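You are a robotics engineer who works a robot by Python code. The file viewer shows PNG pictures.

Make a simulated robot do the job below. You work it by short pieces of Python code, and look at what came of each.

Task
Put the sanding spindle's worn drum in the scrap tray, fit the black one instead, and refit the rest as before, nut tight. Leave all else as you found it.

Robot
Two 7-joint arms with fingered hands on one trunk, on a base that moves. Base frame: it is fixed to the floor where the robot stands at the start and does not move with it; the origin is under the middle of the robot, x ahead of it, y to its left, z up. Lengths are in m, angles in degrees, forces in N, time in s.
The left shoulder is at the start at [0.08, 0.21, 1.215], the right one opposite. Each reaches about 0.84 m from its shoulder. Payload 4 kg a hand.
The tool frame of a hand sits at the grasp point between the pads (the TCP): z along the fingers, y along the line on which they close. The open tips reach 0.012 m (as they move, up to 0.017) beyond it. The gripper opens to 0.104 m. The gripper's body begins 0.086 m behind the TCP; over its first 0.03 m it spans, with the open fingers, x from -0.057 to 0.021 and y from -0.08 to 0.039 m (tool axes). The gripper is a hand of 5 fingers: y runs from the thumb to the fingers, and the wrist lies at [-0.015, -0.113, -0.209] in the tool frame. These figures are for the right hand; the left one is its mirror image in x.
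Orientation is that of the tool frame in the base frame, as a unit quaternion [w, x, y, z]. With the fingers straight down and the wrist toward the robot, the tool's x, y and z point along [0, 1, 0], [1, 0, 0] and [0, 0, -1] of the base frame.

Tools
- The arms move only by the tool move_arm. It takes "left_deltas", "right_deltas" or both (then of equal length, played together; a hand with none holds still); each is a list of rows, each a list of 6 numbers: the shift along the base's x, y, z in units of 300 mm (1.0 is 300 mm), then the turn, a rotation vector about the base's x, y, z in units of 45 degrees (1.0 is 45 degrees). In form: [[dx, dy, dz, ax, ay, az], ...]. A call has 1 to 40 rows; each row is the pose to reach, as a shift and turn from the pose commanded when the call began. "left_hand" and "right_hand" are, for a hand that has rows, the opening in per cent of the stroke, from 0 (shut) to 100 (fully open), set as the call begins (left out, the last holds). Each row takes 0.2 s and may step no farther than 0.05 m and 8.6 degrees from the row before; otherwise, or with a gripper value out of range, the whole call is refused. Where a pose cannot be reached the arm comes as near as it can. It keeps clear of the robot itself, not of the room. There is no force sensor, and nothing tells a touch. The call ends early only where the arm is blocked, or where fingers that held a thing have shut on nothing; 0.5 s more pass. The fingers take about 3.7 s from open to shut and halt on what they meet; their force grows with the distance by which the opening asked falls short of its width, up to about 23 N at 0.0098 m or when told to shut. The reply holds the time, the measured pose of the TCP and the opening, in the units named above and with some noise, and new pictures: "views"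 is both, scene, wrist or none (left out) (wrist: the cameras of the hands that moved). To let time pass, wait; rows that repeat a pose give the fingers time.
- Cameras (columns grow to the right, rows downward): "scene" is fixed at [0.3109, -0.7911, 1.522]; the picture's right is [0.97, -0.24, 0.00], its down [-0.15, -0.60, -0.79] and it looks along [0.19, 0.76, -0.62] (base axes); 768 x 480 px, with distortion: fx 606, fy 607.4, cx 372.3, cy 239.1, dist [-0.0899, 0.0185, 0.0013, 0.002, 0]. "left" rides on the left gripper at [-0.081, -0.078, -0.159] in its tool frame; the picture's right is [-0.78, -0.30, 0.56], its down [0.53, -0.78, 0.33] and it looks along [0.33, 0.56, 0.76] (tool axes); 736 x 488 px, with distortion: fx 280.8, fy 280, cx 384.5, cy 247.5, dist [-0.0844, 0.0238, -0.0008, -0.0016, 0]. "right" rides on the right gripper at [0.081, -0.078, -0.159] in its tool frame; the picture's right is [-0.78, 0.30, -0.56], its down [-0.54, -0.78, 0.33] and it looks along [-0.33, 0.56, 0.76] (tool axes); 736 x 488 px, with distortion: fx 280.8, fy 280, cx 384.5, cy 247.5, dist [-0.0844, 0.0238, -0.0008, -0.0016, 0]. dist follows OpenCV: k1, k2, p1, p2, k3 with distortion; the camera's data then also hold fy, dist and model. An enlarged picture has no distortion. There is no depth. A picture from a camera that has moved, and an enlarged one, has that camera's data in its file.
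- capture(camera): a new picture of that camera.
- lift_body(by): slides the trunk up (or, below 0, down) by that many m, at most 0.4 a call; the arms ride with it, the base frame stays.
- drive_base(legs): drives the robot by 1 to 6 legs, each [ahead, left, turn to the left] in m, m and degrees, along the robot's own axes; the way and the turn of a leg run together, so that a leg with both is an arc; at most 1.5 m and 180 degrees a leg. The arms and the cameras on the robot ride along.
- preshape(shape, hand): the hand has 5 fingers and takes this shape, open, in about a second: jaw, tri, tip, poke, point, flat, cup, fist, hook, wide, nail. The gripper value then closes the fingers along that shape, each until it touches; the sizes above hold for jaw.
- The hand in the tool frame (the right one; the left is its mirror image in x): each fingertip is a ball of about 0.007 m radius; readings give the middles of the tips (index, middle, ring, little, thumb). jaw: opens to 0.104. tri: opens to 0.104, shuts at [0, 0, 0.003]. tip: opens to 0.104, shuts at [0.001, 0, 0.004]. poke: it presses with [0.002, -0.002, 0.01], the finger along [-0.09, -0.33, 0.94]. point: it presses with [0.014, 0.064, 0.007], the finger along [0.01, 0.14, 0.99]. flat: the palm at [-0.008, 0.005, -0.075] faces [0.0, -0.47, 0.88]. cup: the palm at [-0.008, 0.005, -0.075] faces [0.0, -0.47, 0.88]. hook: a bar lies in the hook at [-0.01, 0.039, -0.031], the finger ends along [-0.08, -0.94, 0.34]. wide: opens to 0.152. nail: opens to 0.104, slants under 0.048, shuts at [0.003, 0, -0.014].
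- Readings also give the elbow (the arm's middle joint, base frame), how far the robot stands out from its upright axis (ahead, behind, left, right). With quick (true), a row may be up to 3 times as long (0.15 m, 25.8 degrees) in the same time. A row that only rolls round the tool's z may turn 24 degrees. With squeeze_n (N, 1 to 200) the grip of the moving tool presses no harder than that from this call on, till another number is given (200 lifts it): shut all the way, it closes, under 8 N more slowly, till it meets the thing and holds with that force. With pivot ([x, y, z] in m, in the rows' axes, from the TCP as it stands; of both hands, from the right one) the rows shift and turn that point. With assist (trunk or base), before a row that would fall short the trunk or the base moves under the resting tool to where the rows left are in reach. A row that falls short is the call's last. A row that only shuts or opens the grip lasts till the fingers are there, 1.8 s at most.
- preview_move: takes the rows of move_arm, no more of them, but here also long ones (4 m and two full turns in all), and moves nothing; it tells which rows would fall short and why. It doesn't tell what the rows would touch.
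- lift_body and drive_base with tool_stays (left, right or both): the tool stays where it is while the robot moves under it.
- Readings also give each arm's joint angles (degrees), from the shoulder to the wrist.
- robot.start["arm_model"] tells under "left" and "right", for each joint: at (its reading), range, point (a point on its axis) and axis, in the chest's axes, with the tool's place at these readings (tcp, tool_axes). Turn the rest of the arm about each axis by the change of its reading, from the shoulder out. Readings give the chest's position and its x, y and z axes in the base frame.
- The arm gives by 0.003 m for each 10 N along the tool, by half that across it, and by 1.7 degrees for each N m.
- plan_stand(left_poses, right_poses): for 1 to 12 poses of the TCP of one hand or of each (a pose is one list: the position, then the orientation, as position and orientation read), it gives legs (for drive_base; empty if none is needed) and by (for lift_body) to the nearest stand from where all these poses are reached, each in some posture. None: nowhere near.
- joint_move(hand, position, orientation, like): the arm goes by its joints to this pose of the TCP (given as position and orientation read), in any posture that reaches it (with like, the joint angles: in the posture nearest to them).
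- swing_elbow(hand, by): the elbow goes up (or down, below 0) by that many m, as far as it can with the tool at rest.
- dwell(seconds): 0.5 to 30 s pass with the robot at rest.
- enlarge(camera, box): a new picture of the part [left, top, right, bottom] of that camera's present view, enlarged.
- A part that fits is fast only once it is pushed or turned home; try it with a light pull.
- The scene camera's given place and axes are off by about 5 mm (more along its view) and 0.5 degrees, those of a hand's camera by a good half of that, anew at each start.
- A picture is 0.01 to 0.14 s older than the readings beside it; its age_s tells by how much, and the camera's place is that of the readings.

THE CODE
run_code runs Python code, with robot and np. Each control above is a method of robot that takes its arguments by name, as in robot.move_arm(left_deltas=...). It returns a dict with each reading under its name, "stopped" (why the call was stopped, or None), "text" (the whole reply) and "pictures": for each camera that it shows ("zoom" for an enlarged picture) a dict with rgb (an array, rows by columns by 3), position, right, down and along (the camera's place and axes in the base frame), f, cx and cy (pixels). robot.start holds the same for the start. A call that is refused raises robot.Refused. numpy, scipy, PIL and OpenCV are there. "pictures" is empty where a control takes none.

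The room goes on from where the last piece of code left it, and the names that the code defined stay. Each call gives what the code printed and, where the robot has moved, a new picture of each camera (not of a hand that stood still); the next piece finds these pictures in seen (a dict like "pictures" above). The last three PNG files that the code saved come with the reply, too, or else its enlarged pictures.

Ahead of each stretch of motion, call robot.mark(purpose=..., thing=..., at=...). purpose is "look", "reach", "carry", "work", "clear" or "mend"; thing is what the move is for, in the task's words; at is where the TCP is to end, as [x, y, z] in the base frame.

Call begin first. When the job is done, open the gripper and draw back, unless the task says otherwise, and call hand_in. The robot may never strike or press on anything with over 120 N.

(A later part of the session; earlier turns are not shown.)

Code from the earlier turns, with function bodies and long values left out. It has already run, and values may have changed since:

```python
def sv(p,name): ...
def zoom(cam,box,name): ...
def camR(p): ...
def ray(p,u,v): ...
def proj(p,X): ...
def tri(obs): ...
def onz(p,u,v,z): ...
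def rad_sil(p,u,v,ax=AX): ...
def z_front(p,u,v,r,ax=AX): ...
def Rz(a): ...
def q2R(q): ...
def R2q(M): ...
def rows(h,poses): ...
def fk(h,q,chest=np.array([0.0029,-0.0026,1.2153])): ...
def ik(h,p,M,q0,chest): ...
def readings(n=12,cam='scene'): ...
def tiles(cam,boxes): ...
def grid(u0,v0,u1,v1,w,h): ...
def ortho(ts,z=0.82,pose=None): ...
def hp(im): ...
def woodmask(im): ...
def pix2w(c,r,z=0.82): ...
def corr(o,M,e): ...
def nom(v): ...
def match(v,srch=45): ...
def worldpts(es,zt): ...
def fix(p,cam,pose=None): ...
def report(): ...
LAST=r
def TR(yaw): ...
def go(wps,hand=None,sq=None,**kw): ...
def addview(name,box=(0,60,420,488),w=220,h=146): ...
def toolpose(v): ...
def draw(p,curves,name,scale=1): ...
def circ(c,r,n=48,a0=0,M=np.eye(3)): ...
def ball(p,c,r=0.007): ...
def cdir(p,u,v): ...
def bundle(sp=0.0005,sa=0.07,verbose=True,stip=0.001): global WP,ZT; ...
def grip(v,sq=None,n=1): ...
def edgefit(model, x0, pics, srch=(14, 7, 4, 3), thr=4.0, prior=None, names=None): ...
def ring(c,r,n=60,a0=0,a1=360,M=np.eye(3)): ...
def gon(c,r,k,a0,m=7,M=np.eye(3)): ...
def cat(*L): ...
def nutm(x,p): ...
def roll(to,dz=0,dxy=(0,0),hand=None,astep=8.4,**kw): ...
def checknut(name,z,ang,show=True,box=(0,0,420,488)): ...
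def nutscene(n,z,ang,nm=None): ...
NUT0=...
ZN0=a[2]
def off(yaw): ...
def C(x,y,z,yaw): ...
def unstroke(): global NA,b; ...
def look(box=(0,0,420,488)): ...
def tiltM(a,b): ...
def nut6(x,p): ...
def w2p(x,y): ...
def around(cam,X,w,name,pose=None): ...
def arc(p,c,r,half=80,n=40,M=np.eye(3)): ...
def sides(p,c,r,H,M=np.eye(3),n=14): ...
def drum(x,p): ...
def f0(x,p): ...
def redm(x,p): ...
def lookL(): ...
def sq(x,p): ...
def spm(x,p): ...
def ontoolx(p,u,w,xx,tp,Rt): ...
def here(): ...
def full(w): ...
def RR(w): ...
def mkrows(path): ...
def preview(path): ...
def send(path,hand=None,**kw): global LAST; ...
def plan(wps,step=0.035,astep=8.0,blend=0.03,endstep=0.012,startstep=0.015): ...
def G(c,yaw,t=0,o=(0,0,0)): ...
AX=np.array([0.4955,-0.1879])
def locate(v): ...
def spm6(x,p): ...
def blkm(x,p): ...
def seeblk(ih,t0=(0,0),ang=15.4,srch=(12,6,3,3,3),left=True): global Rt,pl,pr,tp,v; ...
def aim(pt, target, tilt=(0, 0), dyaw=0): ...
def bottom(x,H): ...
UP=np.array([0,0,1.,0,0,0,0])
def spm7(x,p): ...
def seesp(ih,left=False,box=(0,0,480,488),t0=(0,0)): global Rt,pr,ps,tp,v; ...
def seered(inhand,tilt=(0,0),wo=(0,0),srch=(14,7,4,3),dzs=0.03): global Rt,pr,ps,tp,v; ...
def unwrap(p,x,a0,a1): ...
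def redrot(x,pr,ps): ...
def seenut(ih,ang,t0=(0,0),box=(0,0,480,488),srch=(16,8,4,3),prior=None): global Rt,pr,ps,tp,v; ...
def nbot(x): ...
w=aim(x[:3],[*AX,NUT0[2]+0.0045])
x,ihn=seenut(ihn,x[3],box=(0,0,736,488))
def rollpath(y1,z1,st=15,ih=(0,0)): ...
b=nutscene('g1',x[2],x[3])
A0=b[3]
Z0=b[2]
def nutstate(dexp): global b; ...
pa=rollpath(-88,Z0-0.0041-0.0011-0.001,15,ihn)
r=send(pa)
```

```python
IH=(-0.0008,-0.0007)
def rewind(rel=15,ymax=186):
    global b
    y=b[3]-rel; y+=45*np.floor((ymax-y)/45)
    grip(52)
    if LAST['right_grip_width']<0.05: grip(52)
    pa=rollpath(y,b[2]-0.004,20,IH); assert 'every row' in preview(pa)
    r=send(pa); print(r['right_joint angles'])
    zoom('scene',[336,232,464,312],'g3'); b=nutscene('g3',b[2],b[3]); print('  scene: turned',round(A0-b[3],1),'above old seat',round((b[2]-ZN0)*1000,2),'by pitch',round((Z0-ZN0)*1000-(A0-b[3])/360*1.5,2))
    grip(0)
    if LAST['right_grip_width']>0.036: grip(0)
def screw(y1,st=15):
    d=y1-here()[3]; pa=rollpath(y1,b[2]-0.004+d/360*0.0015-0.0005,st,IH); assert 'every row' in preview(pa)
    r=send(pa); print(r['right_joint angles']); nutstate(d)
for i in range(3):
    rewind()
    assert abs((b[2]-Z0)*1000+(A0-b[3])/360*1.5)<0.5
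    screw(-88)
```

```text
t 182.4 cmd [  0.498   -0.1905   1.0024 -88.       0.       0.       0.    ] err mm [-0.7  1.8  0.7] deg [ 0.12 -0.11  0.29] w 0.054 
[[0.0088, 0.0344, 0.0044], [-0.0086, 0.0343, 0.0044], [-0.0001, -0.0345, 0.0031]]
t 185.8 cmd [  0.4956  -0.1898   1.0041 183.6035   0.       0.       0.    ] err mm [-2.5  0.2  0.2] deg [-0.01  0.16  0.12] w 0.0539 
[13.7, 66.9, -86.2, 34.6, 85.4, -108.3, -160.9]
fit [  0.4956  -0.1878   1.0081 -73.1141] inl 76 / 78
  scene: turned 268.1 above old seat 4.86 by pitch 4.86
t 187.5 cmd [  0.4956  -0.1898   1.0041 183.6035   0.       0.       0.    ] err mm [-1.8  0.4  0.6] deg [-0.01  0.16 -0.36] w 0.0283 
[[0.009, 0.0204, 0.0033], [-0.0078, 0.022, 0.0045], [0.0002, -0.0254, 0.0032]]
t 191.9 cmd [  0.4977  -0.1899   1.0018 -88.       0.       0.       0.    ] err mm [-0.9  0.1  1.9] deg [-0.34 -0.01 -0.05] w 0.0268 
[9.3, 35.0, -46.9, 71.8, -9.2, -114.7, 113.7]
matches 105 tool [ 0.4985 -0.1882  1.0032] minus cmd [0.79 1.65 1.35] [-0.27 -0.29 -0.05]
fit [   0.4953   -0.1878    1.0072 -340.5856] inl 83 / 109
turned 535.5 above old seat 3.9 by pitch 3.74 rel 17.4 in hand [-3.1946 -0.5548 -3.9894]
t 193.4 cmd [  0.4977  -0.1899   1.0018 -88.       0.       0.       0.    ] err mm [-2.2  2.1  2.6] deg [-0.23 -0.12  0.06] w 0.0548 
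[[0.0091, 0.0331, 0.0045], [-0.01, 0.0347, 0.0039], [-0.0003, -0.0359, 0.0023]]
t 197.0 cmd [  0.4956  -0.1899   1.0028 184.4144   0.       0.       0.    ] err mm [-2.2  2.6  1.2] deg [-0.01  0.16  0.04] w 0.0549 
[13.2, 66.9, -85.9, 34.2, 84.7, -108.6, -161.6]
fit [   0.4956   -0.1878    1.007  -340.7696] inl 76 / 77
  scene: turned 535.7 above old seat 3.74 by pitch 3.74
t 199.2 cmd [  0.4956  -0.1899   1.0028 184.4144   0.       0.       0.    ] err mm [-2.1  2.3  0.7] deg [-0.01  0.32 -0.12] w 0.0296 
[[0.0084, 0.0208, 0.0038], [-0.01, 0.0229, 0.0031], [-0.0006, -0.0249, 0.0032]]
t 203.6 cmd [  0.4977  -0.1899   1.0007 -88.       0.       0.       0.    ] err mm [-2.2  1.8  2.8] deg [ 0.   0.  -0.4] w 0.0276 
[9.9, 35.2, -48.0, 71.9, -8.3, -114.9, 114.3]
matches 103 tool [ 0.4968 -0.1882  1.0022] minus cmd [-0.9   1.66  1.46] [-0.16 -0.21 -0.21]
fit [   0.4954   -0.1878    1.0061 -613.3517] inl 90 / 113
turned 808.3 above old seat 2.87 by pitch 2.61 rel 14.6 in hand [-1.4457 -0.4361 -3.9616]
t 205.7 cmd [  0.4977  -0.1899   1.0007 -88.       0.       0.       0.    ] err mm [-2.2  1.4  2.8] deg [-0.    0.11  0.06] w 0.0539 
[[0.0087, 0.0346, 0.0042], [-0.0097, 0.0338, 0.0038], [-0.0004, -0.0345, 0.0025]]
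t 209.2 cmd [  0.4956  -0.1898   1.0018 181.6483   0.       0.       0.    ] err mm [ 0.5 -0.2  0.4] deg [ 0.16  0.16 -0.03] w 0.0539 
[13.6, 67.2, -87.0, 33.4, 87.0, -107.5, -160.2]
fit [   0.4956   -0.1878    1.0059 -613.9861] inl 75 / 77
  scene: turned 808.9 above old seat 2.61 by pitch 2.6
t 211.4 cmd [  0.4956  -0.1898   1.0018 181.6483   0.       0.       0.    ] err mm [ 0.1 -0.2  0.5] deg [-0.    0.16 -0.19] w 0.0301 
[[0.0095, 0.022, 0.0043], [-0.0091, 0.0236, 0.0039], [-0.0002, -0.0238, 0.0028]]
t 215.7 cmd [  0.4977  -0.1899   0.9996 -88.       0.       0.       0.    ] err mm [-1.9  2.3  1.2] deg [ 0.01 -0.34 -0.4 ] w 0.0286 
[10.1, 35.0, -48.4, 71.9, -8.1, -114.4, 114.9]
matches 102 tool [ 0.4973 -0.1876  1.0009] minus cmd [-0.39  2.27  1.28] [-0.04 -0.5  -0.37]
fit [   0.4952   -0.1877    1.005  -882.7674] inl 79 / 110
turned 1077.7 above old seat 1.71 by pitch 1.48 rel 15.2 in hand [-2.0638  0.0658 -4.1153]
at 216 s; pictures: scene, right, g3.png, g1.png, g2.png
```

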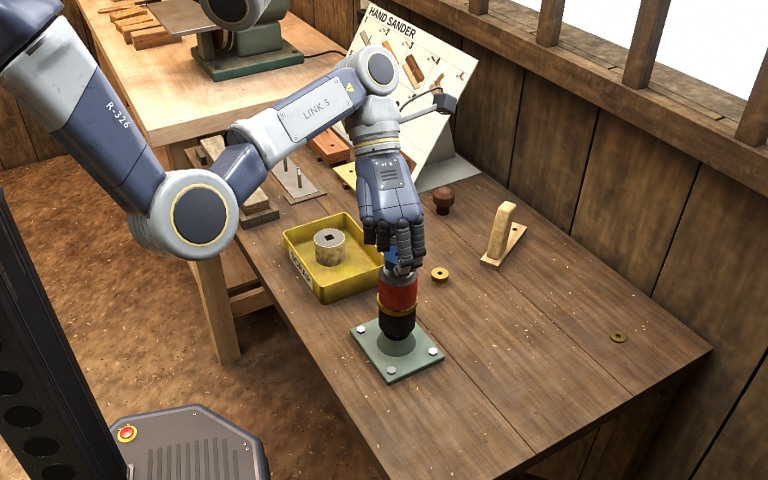

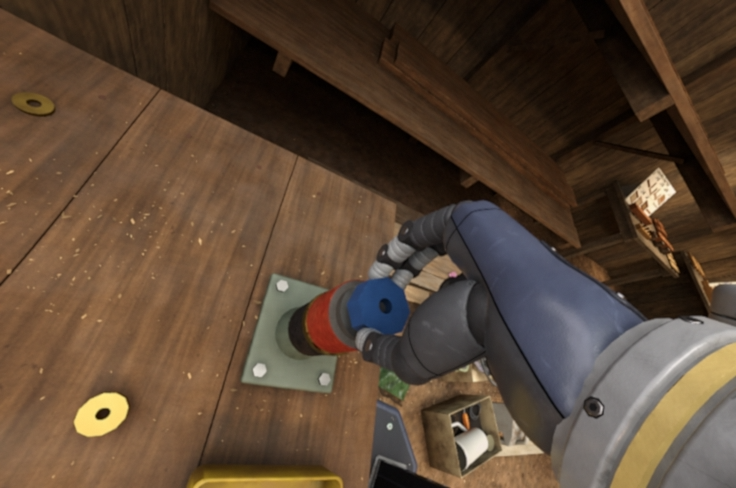

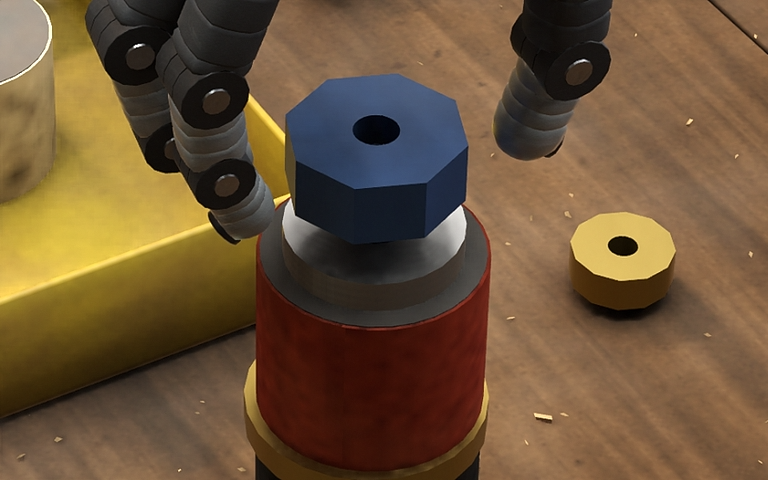

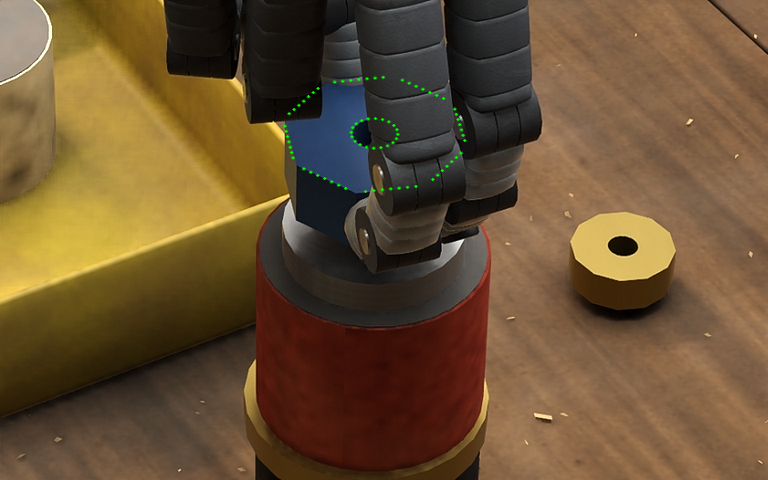

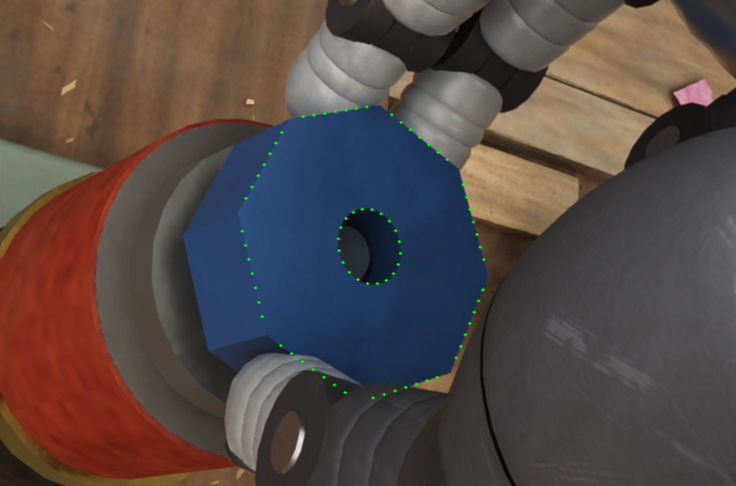

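```python
rewind(); screw(-88)
rewind(ymax=145)
left=(b[2]-ZN0)/0.0015*360; print('to go',left)
screw(here()[3]-left-5,12)
```

```text
t 217.9 cmd [  0.4977  -0.1899   0.9996 -88.       0.       0.       0.    ] err mm [-2.7  1.4  2.2] deg [ 0.12 -0.11 -0.05] w 0.0547 
[[0.0091, 0.034, 0.0039], [-0.0086, 0.0348, 0.0042], [0.0004, -0.0361, 0.0038]]
t 221.6 cmd [  0.4956  -0.1898   1.0006 182.2326   0.       0.       0.    ] err mm [-0.9  1.4  0.2] deg [-0.    0.16  0.04] w 0.0547 
[13.4, 67.2, -87.2, 33.3, 87.0, -107.6, -160.5]
fit [   0.4956   -0.1878    1.0047 -883.2316] inl 75 / 76
  scene: turned 1078.2 above old seat 1.48 by pitch 1.48
t 223.3 cmd [  0.4956  -0.1898   1.0006 182.2326   0.       0.       0.    ] err mm [-0.7  1.4  0.2] deg [-0.    0.16  0.04] w 0.0302 
[[0.0097, 0.0216, 0.0038], [-0.0094, 0.0233, 0.0037], [0.0009, -0.0234, 0.0032]]
t 227.7 cmd [  0.4977  -0.1899   0.9985 -88.       0.       0.       0.    ] err mm [-0.2  1.7  1.7] deg [ 0.35 -0.11  0.06] w 0.0287 
[9.9, 35.0, -47.6, 71.3, -8.3, -113.7, 113.8]
matches 103 tool [ 0.4984 -0.1884  0.9999] minus cmd [0.66 1.48 1.39] [ 0.26 -0.26  0.29]
fit [    0.4954    -0.1879     1.0039 -1150.7788] inl 91 / 107
turned 1345.7 above old seat 0.61 by pitch 0.37 rel 17.2 in hand [-2.9829 -0.6148 -4.0193]
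t 229.2 cmd [  0.4977  -0.1899   0.9985 -88.       0.       0.       0.    ] err mm [-2.   0.8  0.2] deg [-0.11 -0.   -0.17] w 0.0537 
[[0.0087, 0.0337, 0.0038], [-0.0088, 0.0344, 0.004], [-0.0001, -0.0348, 0.0033]]
t 232.3 cmd [  0.4962  -0.1891   0.9989 139.2212   0.       0.       0.    ] err mm [-2.1  1.8  1.9] deg [-0.1   0.21  0.06] w 0.0537 
[26.0, 62.9, -79.8, 40.6, 94.8, -97.6, -125.7]
fit [    0.4956    -0.1878     1.0036 -1151.8383] inl 76 / 77
  scene: turned 1346.8 above old seat 0.36 by pitch 0.36
t 234.0 cmd [  0.4962  -0.1891   0.9989 139.2212   0.       0.       0.    ] err mm [-2.5  1.7  1.6] deg [-0.14  0.31 -0.09] w 0.0303 
[[0.0098, 0.023, 0.0044], [-0.0074, 0.0226, 0.0047], [-0.0004, -0.0241, 0.0032]]
to go 86.85249627344405
t 236.2 cmd [ 0.4982 -0.1888  0.9971 47.3687  0.      0.      0.    ] err mm [-2.7  0.9  3. ] deg [ 0.3   0.13 -0.29] w 0.03 
[63.4, 42.9, -85.7, 86.2, 61.4, -57.3, -31.7]
matches 69 tool [ 0.4962 -0.1876  0.9991] minus cmd [-1.95  1.23  1.96] [ 0.35  0.26 -0.15]
fit [    0.4958    -0.1877     1.0033 -1243.4582] inl 121 / 128
turned 1438.4 above old seat 0.01 by pitch -0.02 rel 14.2 in hand [ 0.2559 -0.3494 -4.2047]
at 236 s; pictures: scene, right, g3.png, g1.png, g2.png
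```

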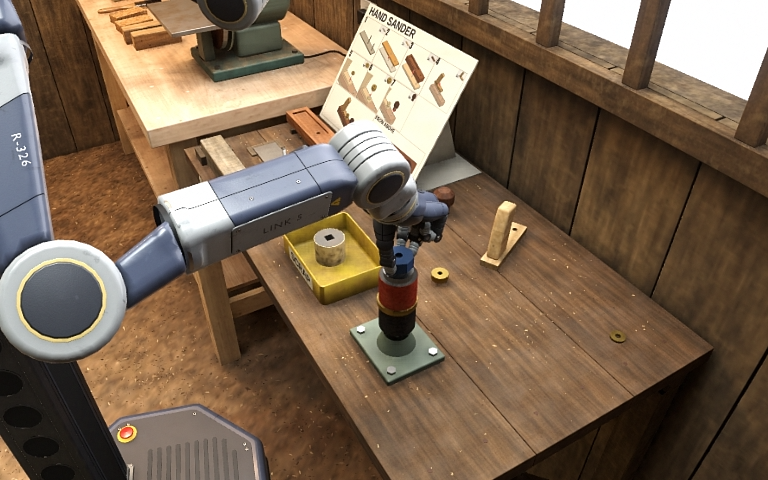

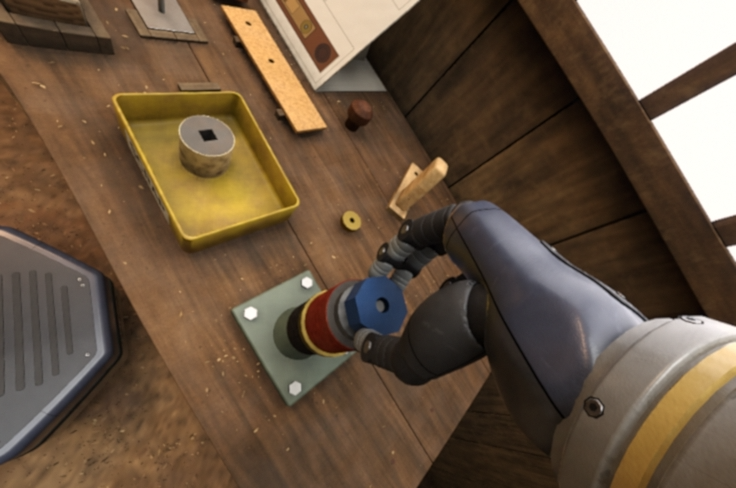

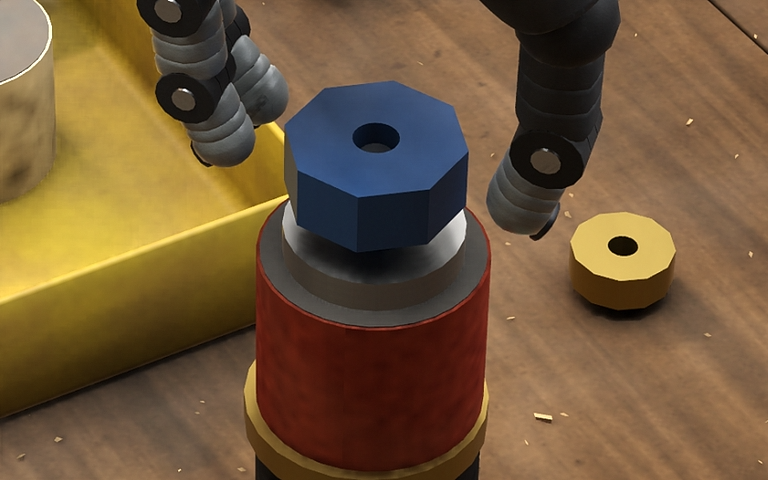

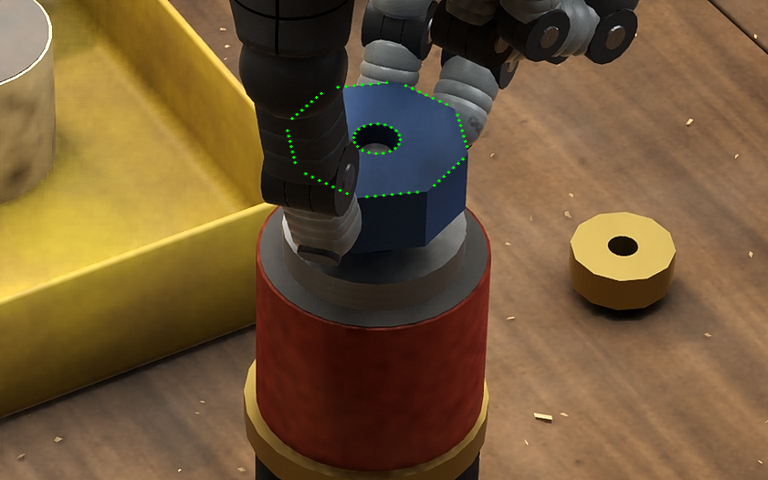

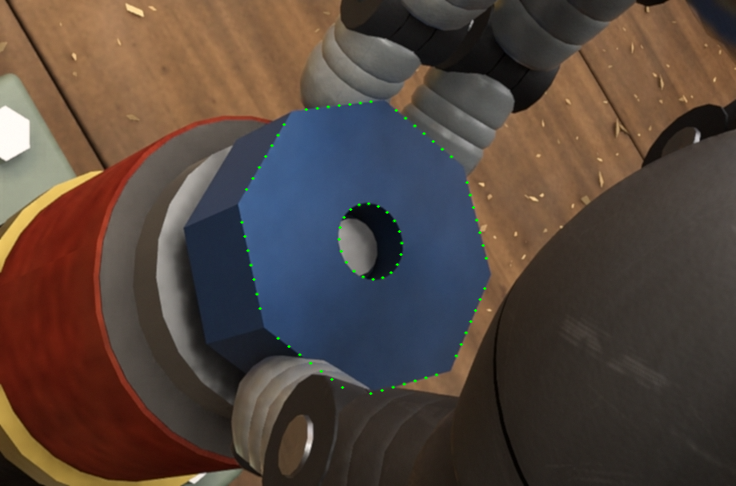

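```python
def tighten(d):
    global b
    pa=rollpath(here()[3]-d,ZN0-0.004-0.0006,6,IH); r=send(pa); print(np.array(r['right_fingertips'])[[0,1,4]].tolist())
    zoom('scene',[336,232,464,312],'g1'); vv=look((0,0,480,488)); pr=around('right',[*AX,b[2]],150,'g2',vv['pose']); b0=b.copy()
    for g in(0,-d/2,-d):
        y=edgefit(lambda x,p:nutm(np.r_[x,0.021,0.0052],p),[*NUT0[:2],b0[2],b0[3]+g],[fix('g1','scene'),pr],srch=(12,8,4,3,3),prior=lambda y:(y[:2]-NUT0[:2])/0.00003)
        if g==-d/2: b=y
    print('nut moved',round(b0[3]-b[3],1),'of',d,'rel',round((b[3]-here()[3])%45,1),'above old seat',round((b[2]-ZN0)*1000,2))
tighten(18)
```

```text
t 237.2 cmd [ 0.4985 -0.1889  0.997  29.3687  0.      0.      0.    ] err mm [-2.9  0.7  3.2] deg [ 0.37  0.18 -0.14] w 0.0297 
[[0.0099, 0.0219, 0.0042], [-0.0081, 0.0221, 0.0032], [0.0007, -0.0251, 0.0031]]
matches 109 tool [ 0.4962 -0.1878  0.999 ] minus cmd [-2.25  1.16  2.05] [ 0.41  0.27 -0.07]
fit [    0.4956    -0.1878     1.0032 -1261.3103] inl 122 / 133
fit [    0.4956    -0.1878     1.0032 -1261.3885] inl 122 / 133
fit [    0.4956    -0.1878     1.0032 -1261.3887] inl 122 / 133
nut moved 17.9 of 18 rel 14.2 above old seat -0.07
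at 237 s; pictures: scene, right, g1.png, g2.png
```

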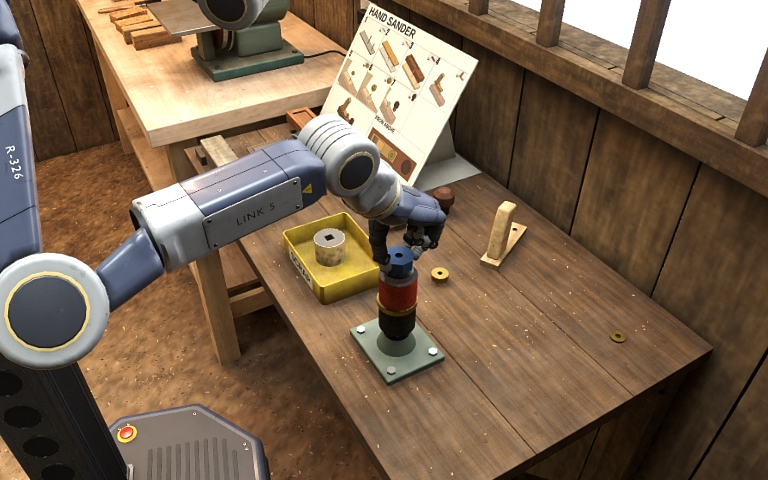

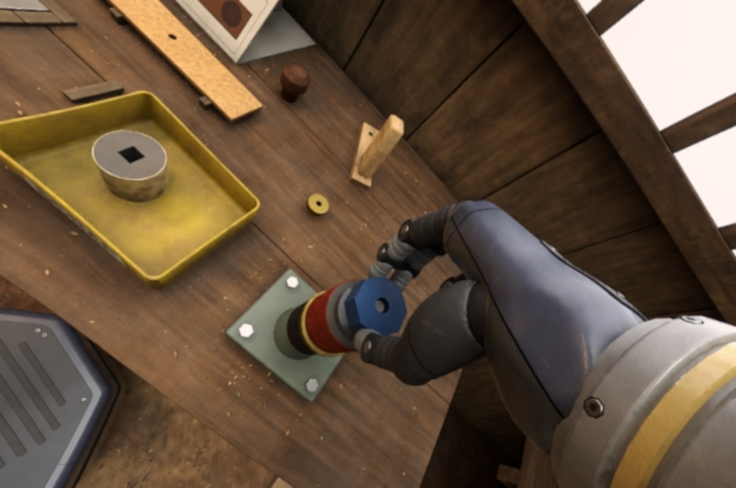

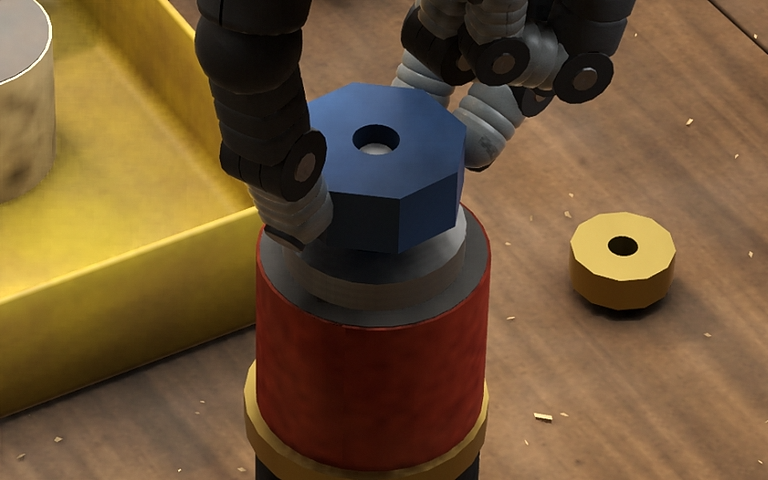

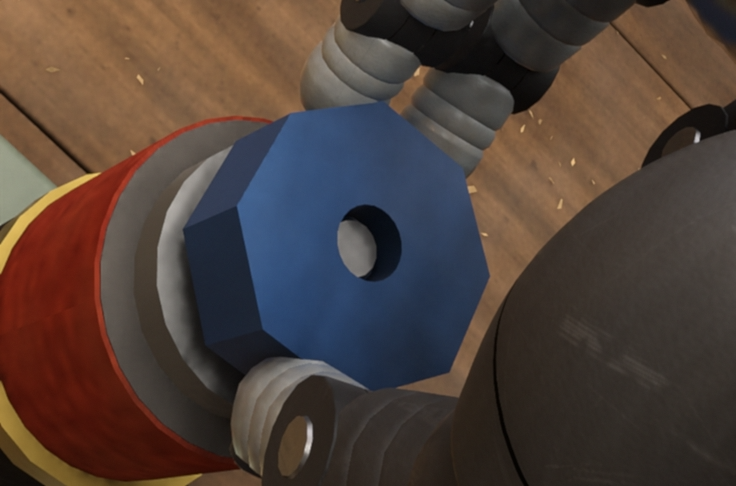

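```python
tighten(30)
```

```text
t 238.8 cmd [ 0.4985 -0.189   0.997  -0.6313  0.      0.      0.    ] err mm [-2.5  1.2  3.1] deg [ 0.49 -0.16 -0.18] w 0.0297 
[[0.0088, 0.0213, 0.0035], [-0.0098, 0.0214, 0.0036], [0.0007, -0.0267, 0.0029]]
matches 166 tool [ 0.4967 -0.1873  0.9987] minus cmd [-1.78  1.74  1.73] [ 0.53 -0.09 -0.08]
fit [    0.4954    -0.1879     1.0031 -1245.7032] inl 119 / 137
fit [    0.4954    -0.1879     1.0031 -1290.7006] inl 119 / 137
fit [    0.4954    -0.1879     1.0031 -1290.7004] inl 119 / 137
nut moved 29.3 of 30 rel 14.9 above old seat -0.16
at 239 s; pictures: scene, right, g1.png, g2.png
```

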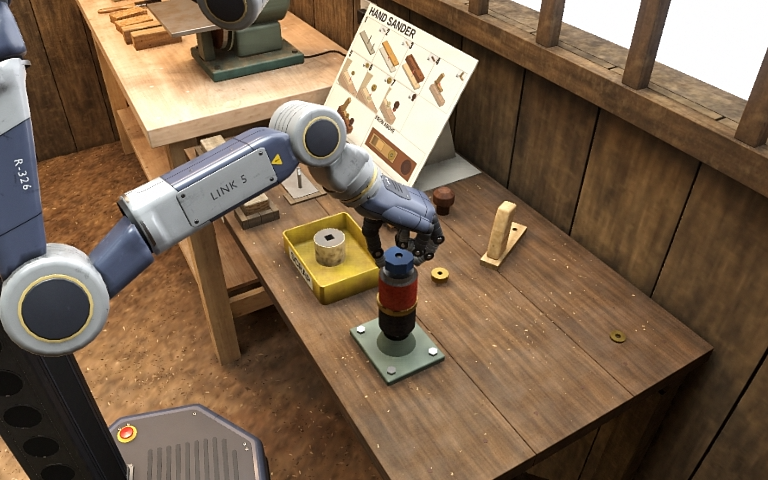

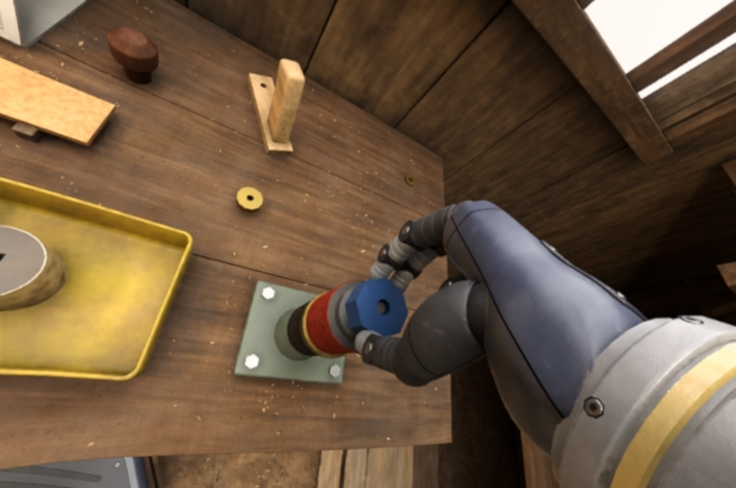

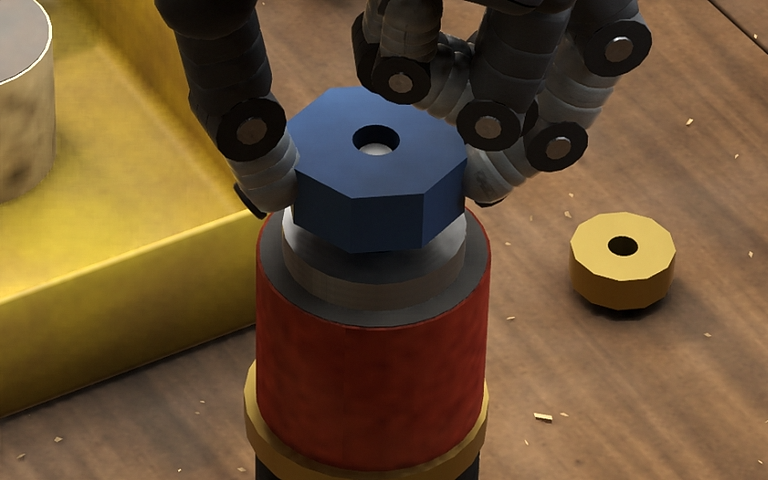

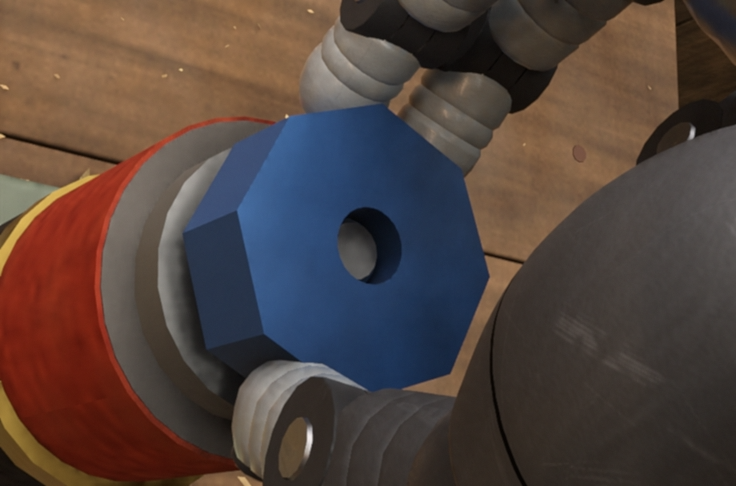

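```python
tighten(32)
```

```text
t 240.7 cmd [  0.4984  -0.1892   0.9971 -32.6313   0.       0.       0.    ] err mm [-2.4  1.4  2.7] deg [ 0.52 -0.24 -0.29] w 0.0294 
[[0.0088, 0.0213, 0.0035], [-0.0088, 0.0223, 0.0043], [-0.0027, -0.0259, 0.0036]]
matches 180 tool [ 0.497  -0.1871  0.9985] minus cmd [-1.36  2.06  1.38] [ 0.55 -0.34 -0.14]
fit [    0.4954    -0.188      1.003  -1276.084 ] inl 107 / 119
fit [    0.4954    -0.188      1.003  -1321.0841] inl 109 / 119
fit [    0.4954    -0.188      1.003  -1321.0844] inl 109 / 119
nut moved 30.4 of 32 rel 16.5 above old seat -0.23
at 241 s; pictures: scene, right, g1.png, g2.png
```

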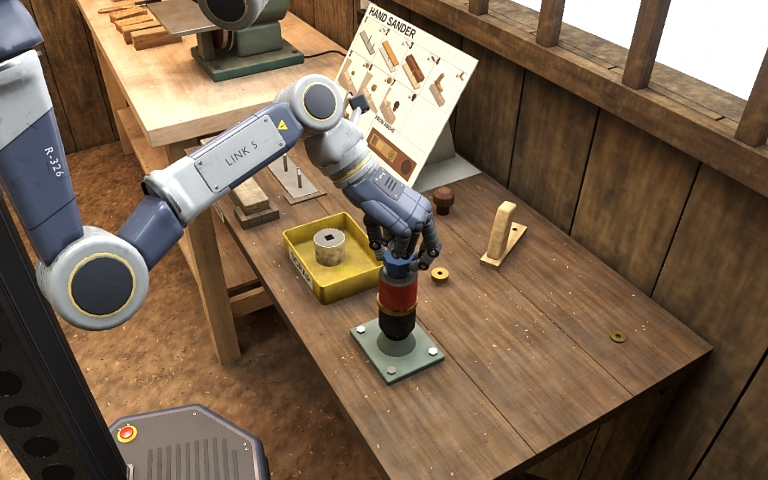

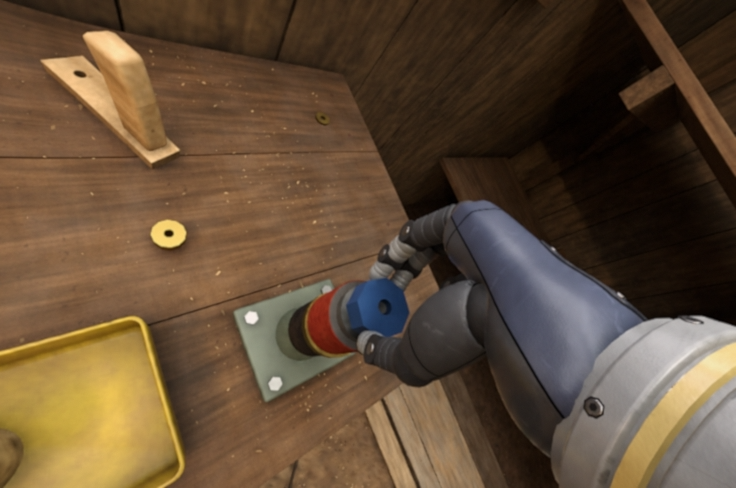

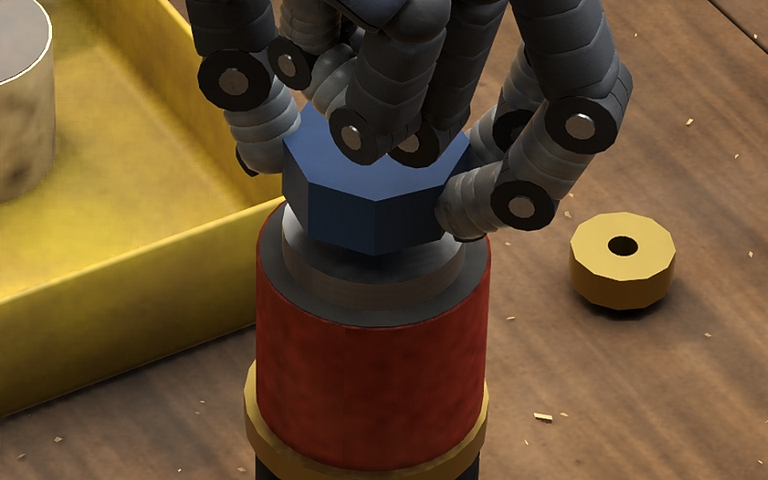

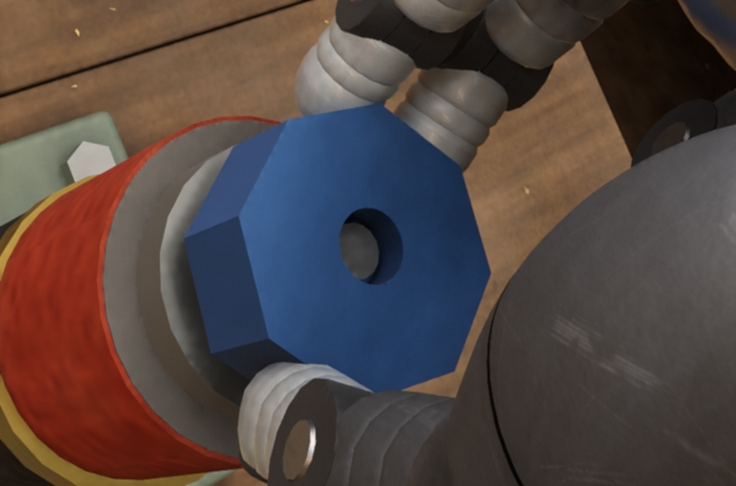

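```python
tighten(18)
```

```text
t 241.8 cmd [  0.4982  -0.1893   0.9971 -50.6313   0.       0.       0.    ] err mm [-1.1  0.1  2.2] deg [ 0.33 -0.25  0.15] w 0.0294 
[[0.0088, 0.0213, 0.0035], [-0.0088, 0.0223, 0.0043], [-0.0011, -0.0261, 0.0022]]
matches 165 tool [ 0.4968 -0.1879  0.9984] minus cmd [-1.37  1.47  1.21] [ 0.36 -0.42  0.22]
fit [    0.4953    -0.1878     1.003  -1339.9327] inl 87 / 110
fit [    0.4953    -0.1878     1.003  -1340.11  ] inl 91 / 110
fit [    0.4953    -0.1878     1.003  -1340.1151] inl 91 / 112
nut moved 19.0 of 18 rel 15.5 above old seat -0.24
at 242 s; pictures: scene, right, g1.png, g2.png
```

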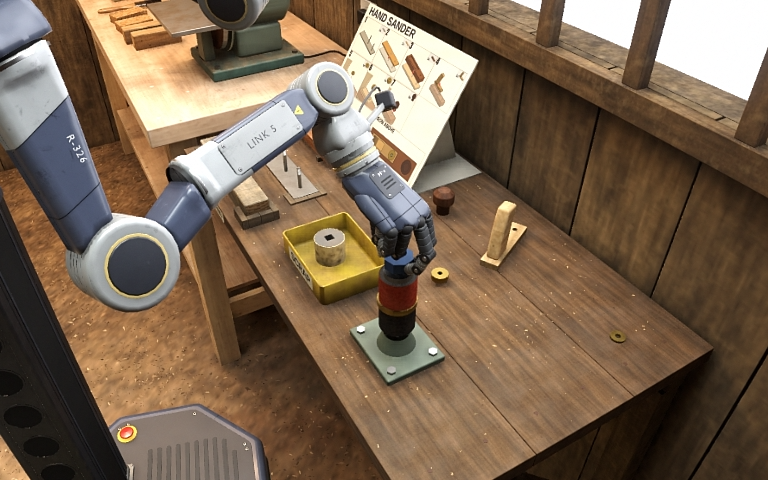

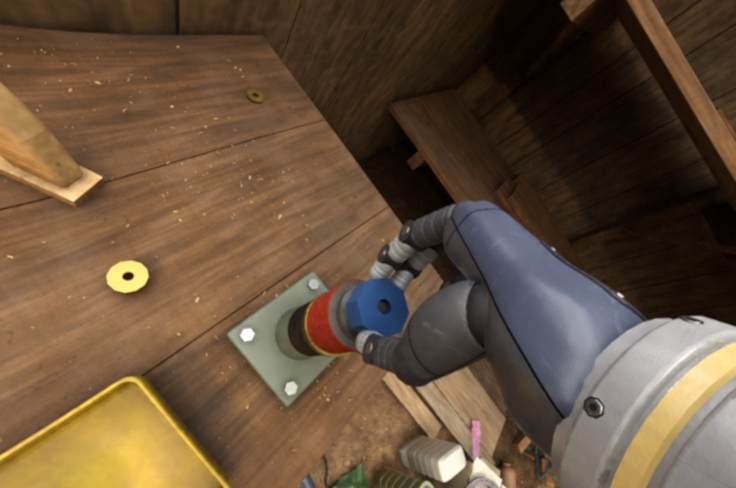

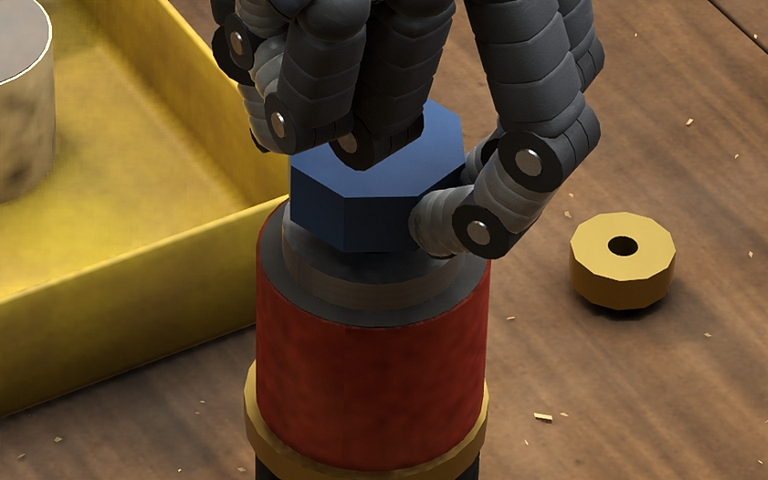

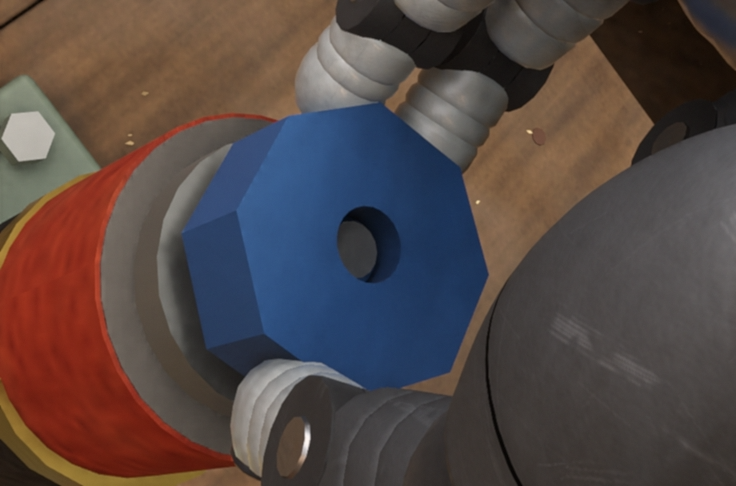

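```python
def stackz(n):
    p=fix(n,'scene')
    return [edgefit(lambda y,p:arc(p,y[:3],r_,88,50),[*AX,z_],[p],srch=(4,3,3),prior=lambda y:(y[:2]-AX)/0.001) for r_,z_ in((0.0209,0.9788),(0.0261,0.9705))]
stackz('a1'); stackz('g3'); stackz('g1')
tighten(33)
```

```text
fit [ 0.4956 -0.1878  0.9787] inl 48 / 48
fit [ 0.4955 -0.188   0.9696] inl 38 / 52
fit [ 0.4957 -0.188   0.9786] inl 47 / 47
fit [ 0.4956 -0.1885  0.971 ] inl 41 / 50
fit [ 0.4957 -0.1881  0.9787] inl 33 / 41
fit [ 0.4957 -0.1879  0.9701] inl 42 / 49
t 243.5 cmd [  0.4978  -0.1898   0.9979 -83.6313   0.       0.       0.    ] err mm [-1.1  0.3  1.5] deg [ 0.24 -0.22  0.05] w 0.0294 
[[0.0091, 0.0222, 0.0037], [-0.0088, 0.0223, 0.0043], [-0.0013, -0.0245, 0.0024]]
matches 113 tool [ 0.4968 -0.1883  0.9985] minus cmd [-0.99  1.54  0.6 ] [ 0.23 -0.25  0.25]
fit [    0.4954    -0.1878     1.0029 -1327.8477] inl 97 / 111
fit [    0.4954    -0.1878     1.0029 -1372.8989] inl 93 / 108
fit [    0.4954    -0.1878     1.0029 -1372.8487] inl 97 / 111
nut moved 32.8 of 33 rel 15.7 above old seat -0.37
at 244 s; pictures: scene, right, g1.png, g2.png
```

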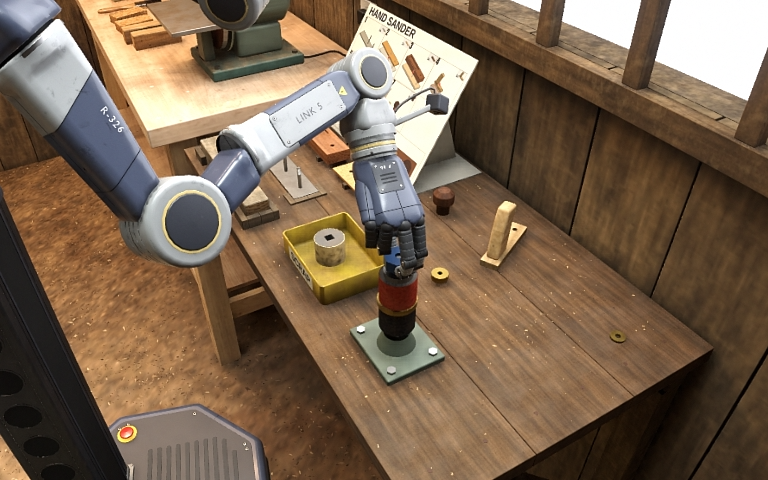

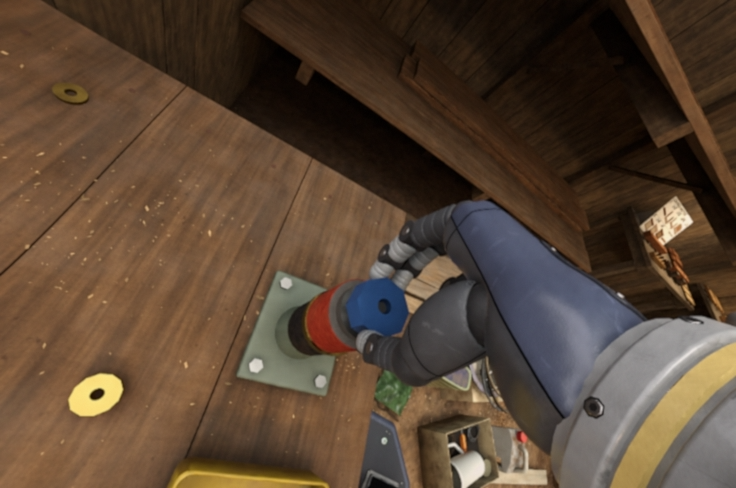

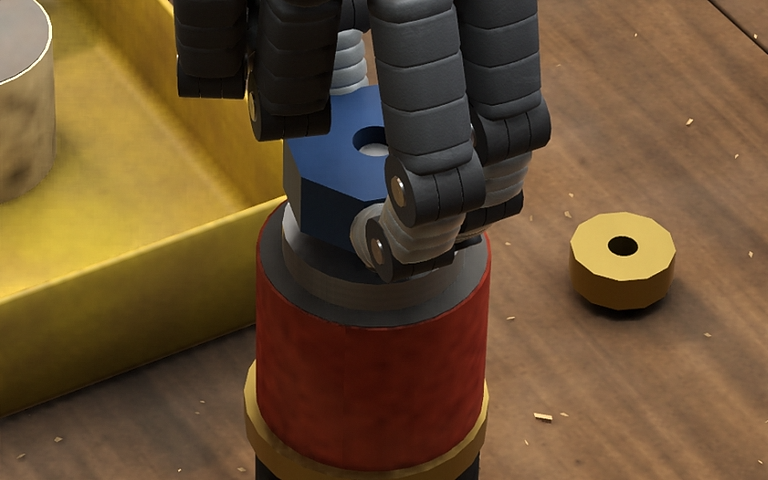

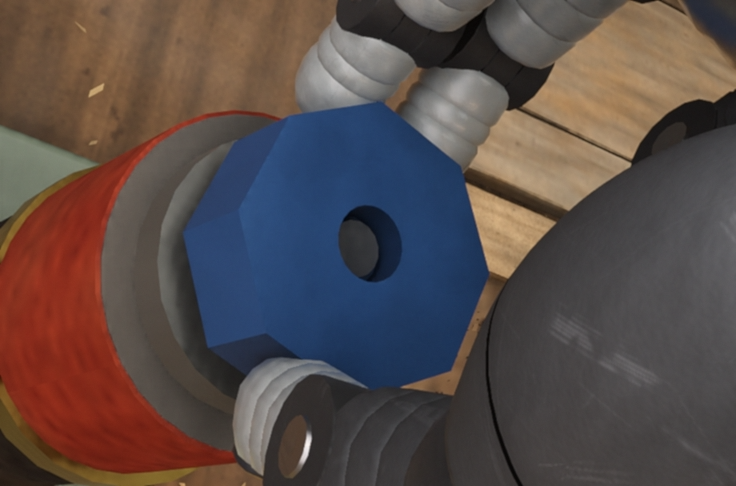

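```python
rewind(ymax=145)
stackz('g3')
ZN0_=ZN0
def tighten(d):
    global b
    pa=rollpath(here()[3]-d,ZN0-0.004-0.0011,7,IH); r=send(pa); print(np.array(r['right_fingertips'])[[0,1,4]].tolist())
    zoom('scene',[336,232,464,312],'g1'); vv=look((0,0,480,488)); pr=around('right',[*AX,b[2]],150,'g2',vv['pose']); b0=b.copy(); ys=[]
    for g in(0,-d/2,-d):
        ys.append(edgefit(lambda x,p:nutm(np.r_[x,0.021,0.0052],p),[*NUT0[:2],b0[2],b0[3]+g],[fix('g1','scene'),pr],srch=(12,8,4,3,3),prior=lambda y:(y[:2]-NUT0[:2])/0.00003))
    b=ys[1]; b[3]=b0[3]-((b0[3]-b[3]+5)%45-5)
    print('nut moved',round(b0[3]-b[3],1),'of',d,'rel',round((b[3]-here()[3])%45,1),'above old seat',round((b[2]-ZN0)*1000,2))
tighten(30)
```

```text
t 245.0 cmd [  0.4978  -0.1898   0.9979 -83.6313   0.       0.       0.    ] err mm [-0.1  0.5  0.7] deg [ 0.24 -0.22  0.17] w 0.0535 
[[0.009, 0.0345, 0.0046], [-0.0089, 0.034, 0.0038], [-0.001, -0.0347, 0.0033]]
t 248.1 cmd [  0.4961  -0.1892   0.998  142.1011   0.       0.       0.    ] err mm [-0.   1.5  0.8] deg [0.46 0.1  0.11] w 0.0535 
[25.0, 63.2, -79.8, 39.3, 94.4, -98.6, -128.7]
fit [    0.4956    -0.1878     1.0027 -1373.1819] inl 77 / 78
  scene: turned 1568.1 above old seat -0.56 by pitch -0.56
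t 249.8 cmd [  0.4961  -0.1892   0.998  142.1011   0.       0.       0.    ] err mm [-1.6  1.3  0.5] deg [ 0.41  0.2  -0.05] w 0.033 
[[0.0091, 0.0237, 0.0041], [-0.0084, 0.0243, 0.004], [-0.0002, -0.0242, 0.0034]]
fit [ 0.4957 -0.1881  0.9786] inl 43 / 43
fit [ 0.4957 -0.1882  0.9708] inl 39 / 49
t 251.5 cmd [  0.4967  -0.1888   0.9969 112.1011   0.       0.       0.    ] err mm [-1.8 -0.6  1.9] deg [0.09 0.13 0.27] w 0.0311 
[[0.0093, 0.023, 0.0034], [-0.0091, 0.0238, 0.0044], [-0.0002, -0.0242, 0.0034]]
matches 105 tool [ 0.4952 -0.1892  0.9979] minus cmd [-1.43 -0.36  0.93] [-0.07  0.26  0.3 ]
fit [    0.4957    -0.1878     1.0026 -1374.2638] inl 56 / 101
fit [    0.4957    -0.1877     1.0025 -1402.2466] inl 122 / 135
fit [    0.4957    -0.1877     1.0025 -1402.2437] inl 123 / 136
nut moved 29.1 of 30 rel 15.7 above old seat -0.72
at 252 s; pictures: scene, right, g3.png, g1.png, g2.png
```

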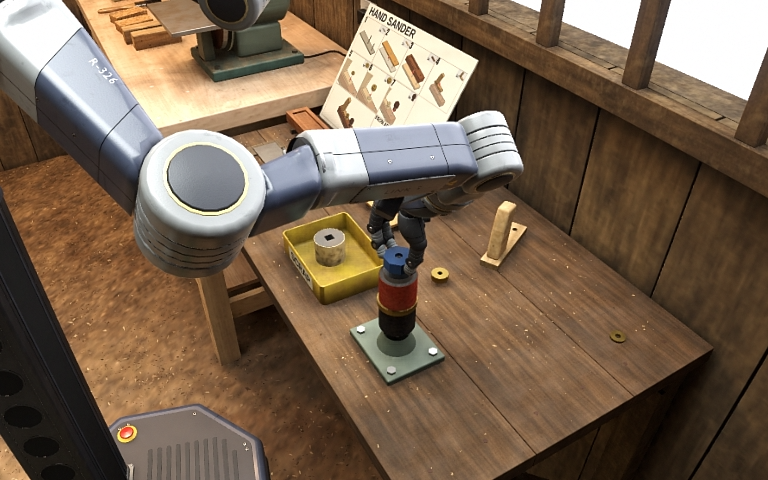

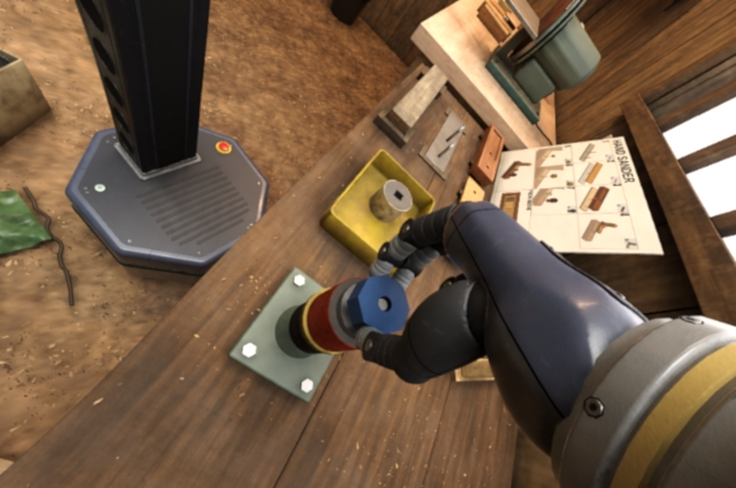

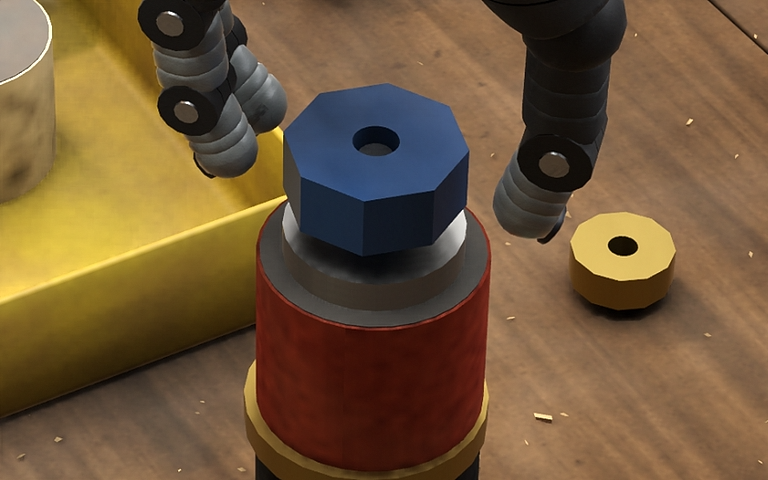

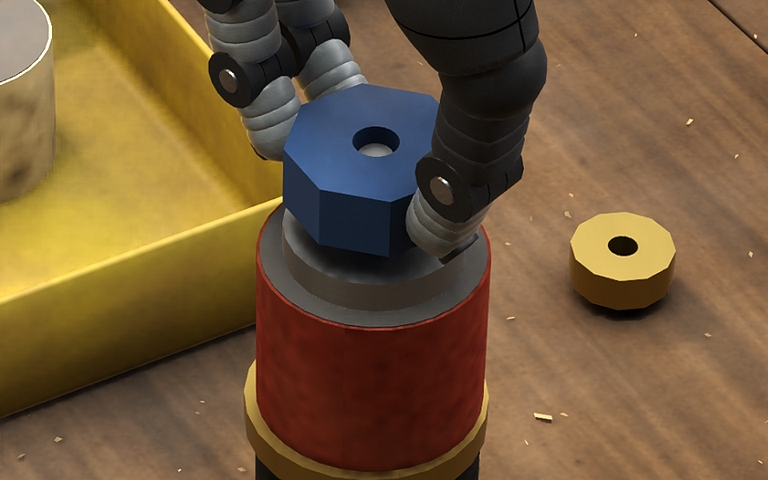

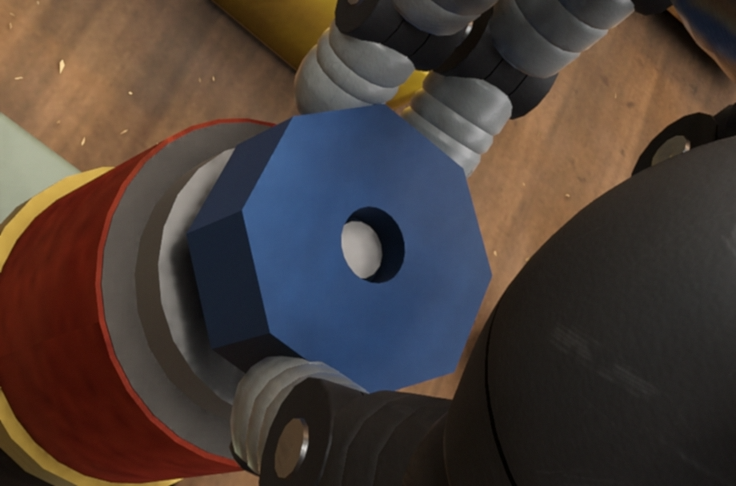

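```python
tighten(33); stackz('g1')
```

```text
t 253.2 cmd [ 0.4973 -0.1887  0.9967 79.1011  0.      0.      0.    ] err mm [-2.4 -0.4  1.9] deg [0.36 0.2  0.57] w 0.031 
[[0.01, 0.0225, 0.0038], [-0.0091, 0.0238, 0.0044], [-0.0002, -0.0242, 0.0034]]
matches 74 tool [ 0.4948 -0.1887  0.9977] minus cmd [-2.54  0.03  0.97] [0.31 0.37 0.54]
fit [    0.4956    -0.1878     1.0026 -1388.6662] inl 105 / 119
fit [    0.4956    -0.1878     1.0026 -1433.6369] inl 106 / 120
fit [    0.4956    -0.1878     1.0026 -1433.6352] inl 106 / 120
nut moved 31.4 of 33 rel 17.3 above old seat -0.67
fit [ 0.4958 -0.188   0.9783] inl 45 / 45
fit [ 0.4957 -0.1881  0.9705] inl 42 / 51
at 253 s; pictures: scene, right, g1.png, g2.png
```

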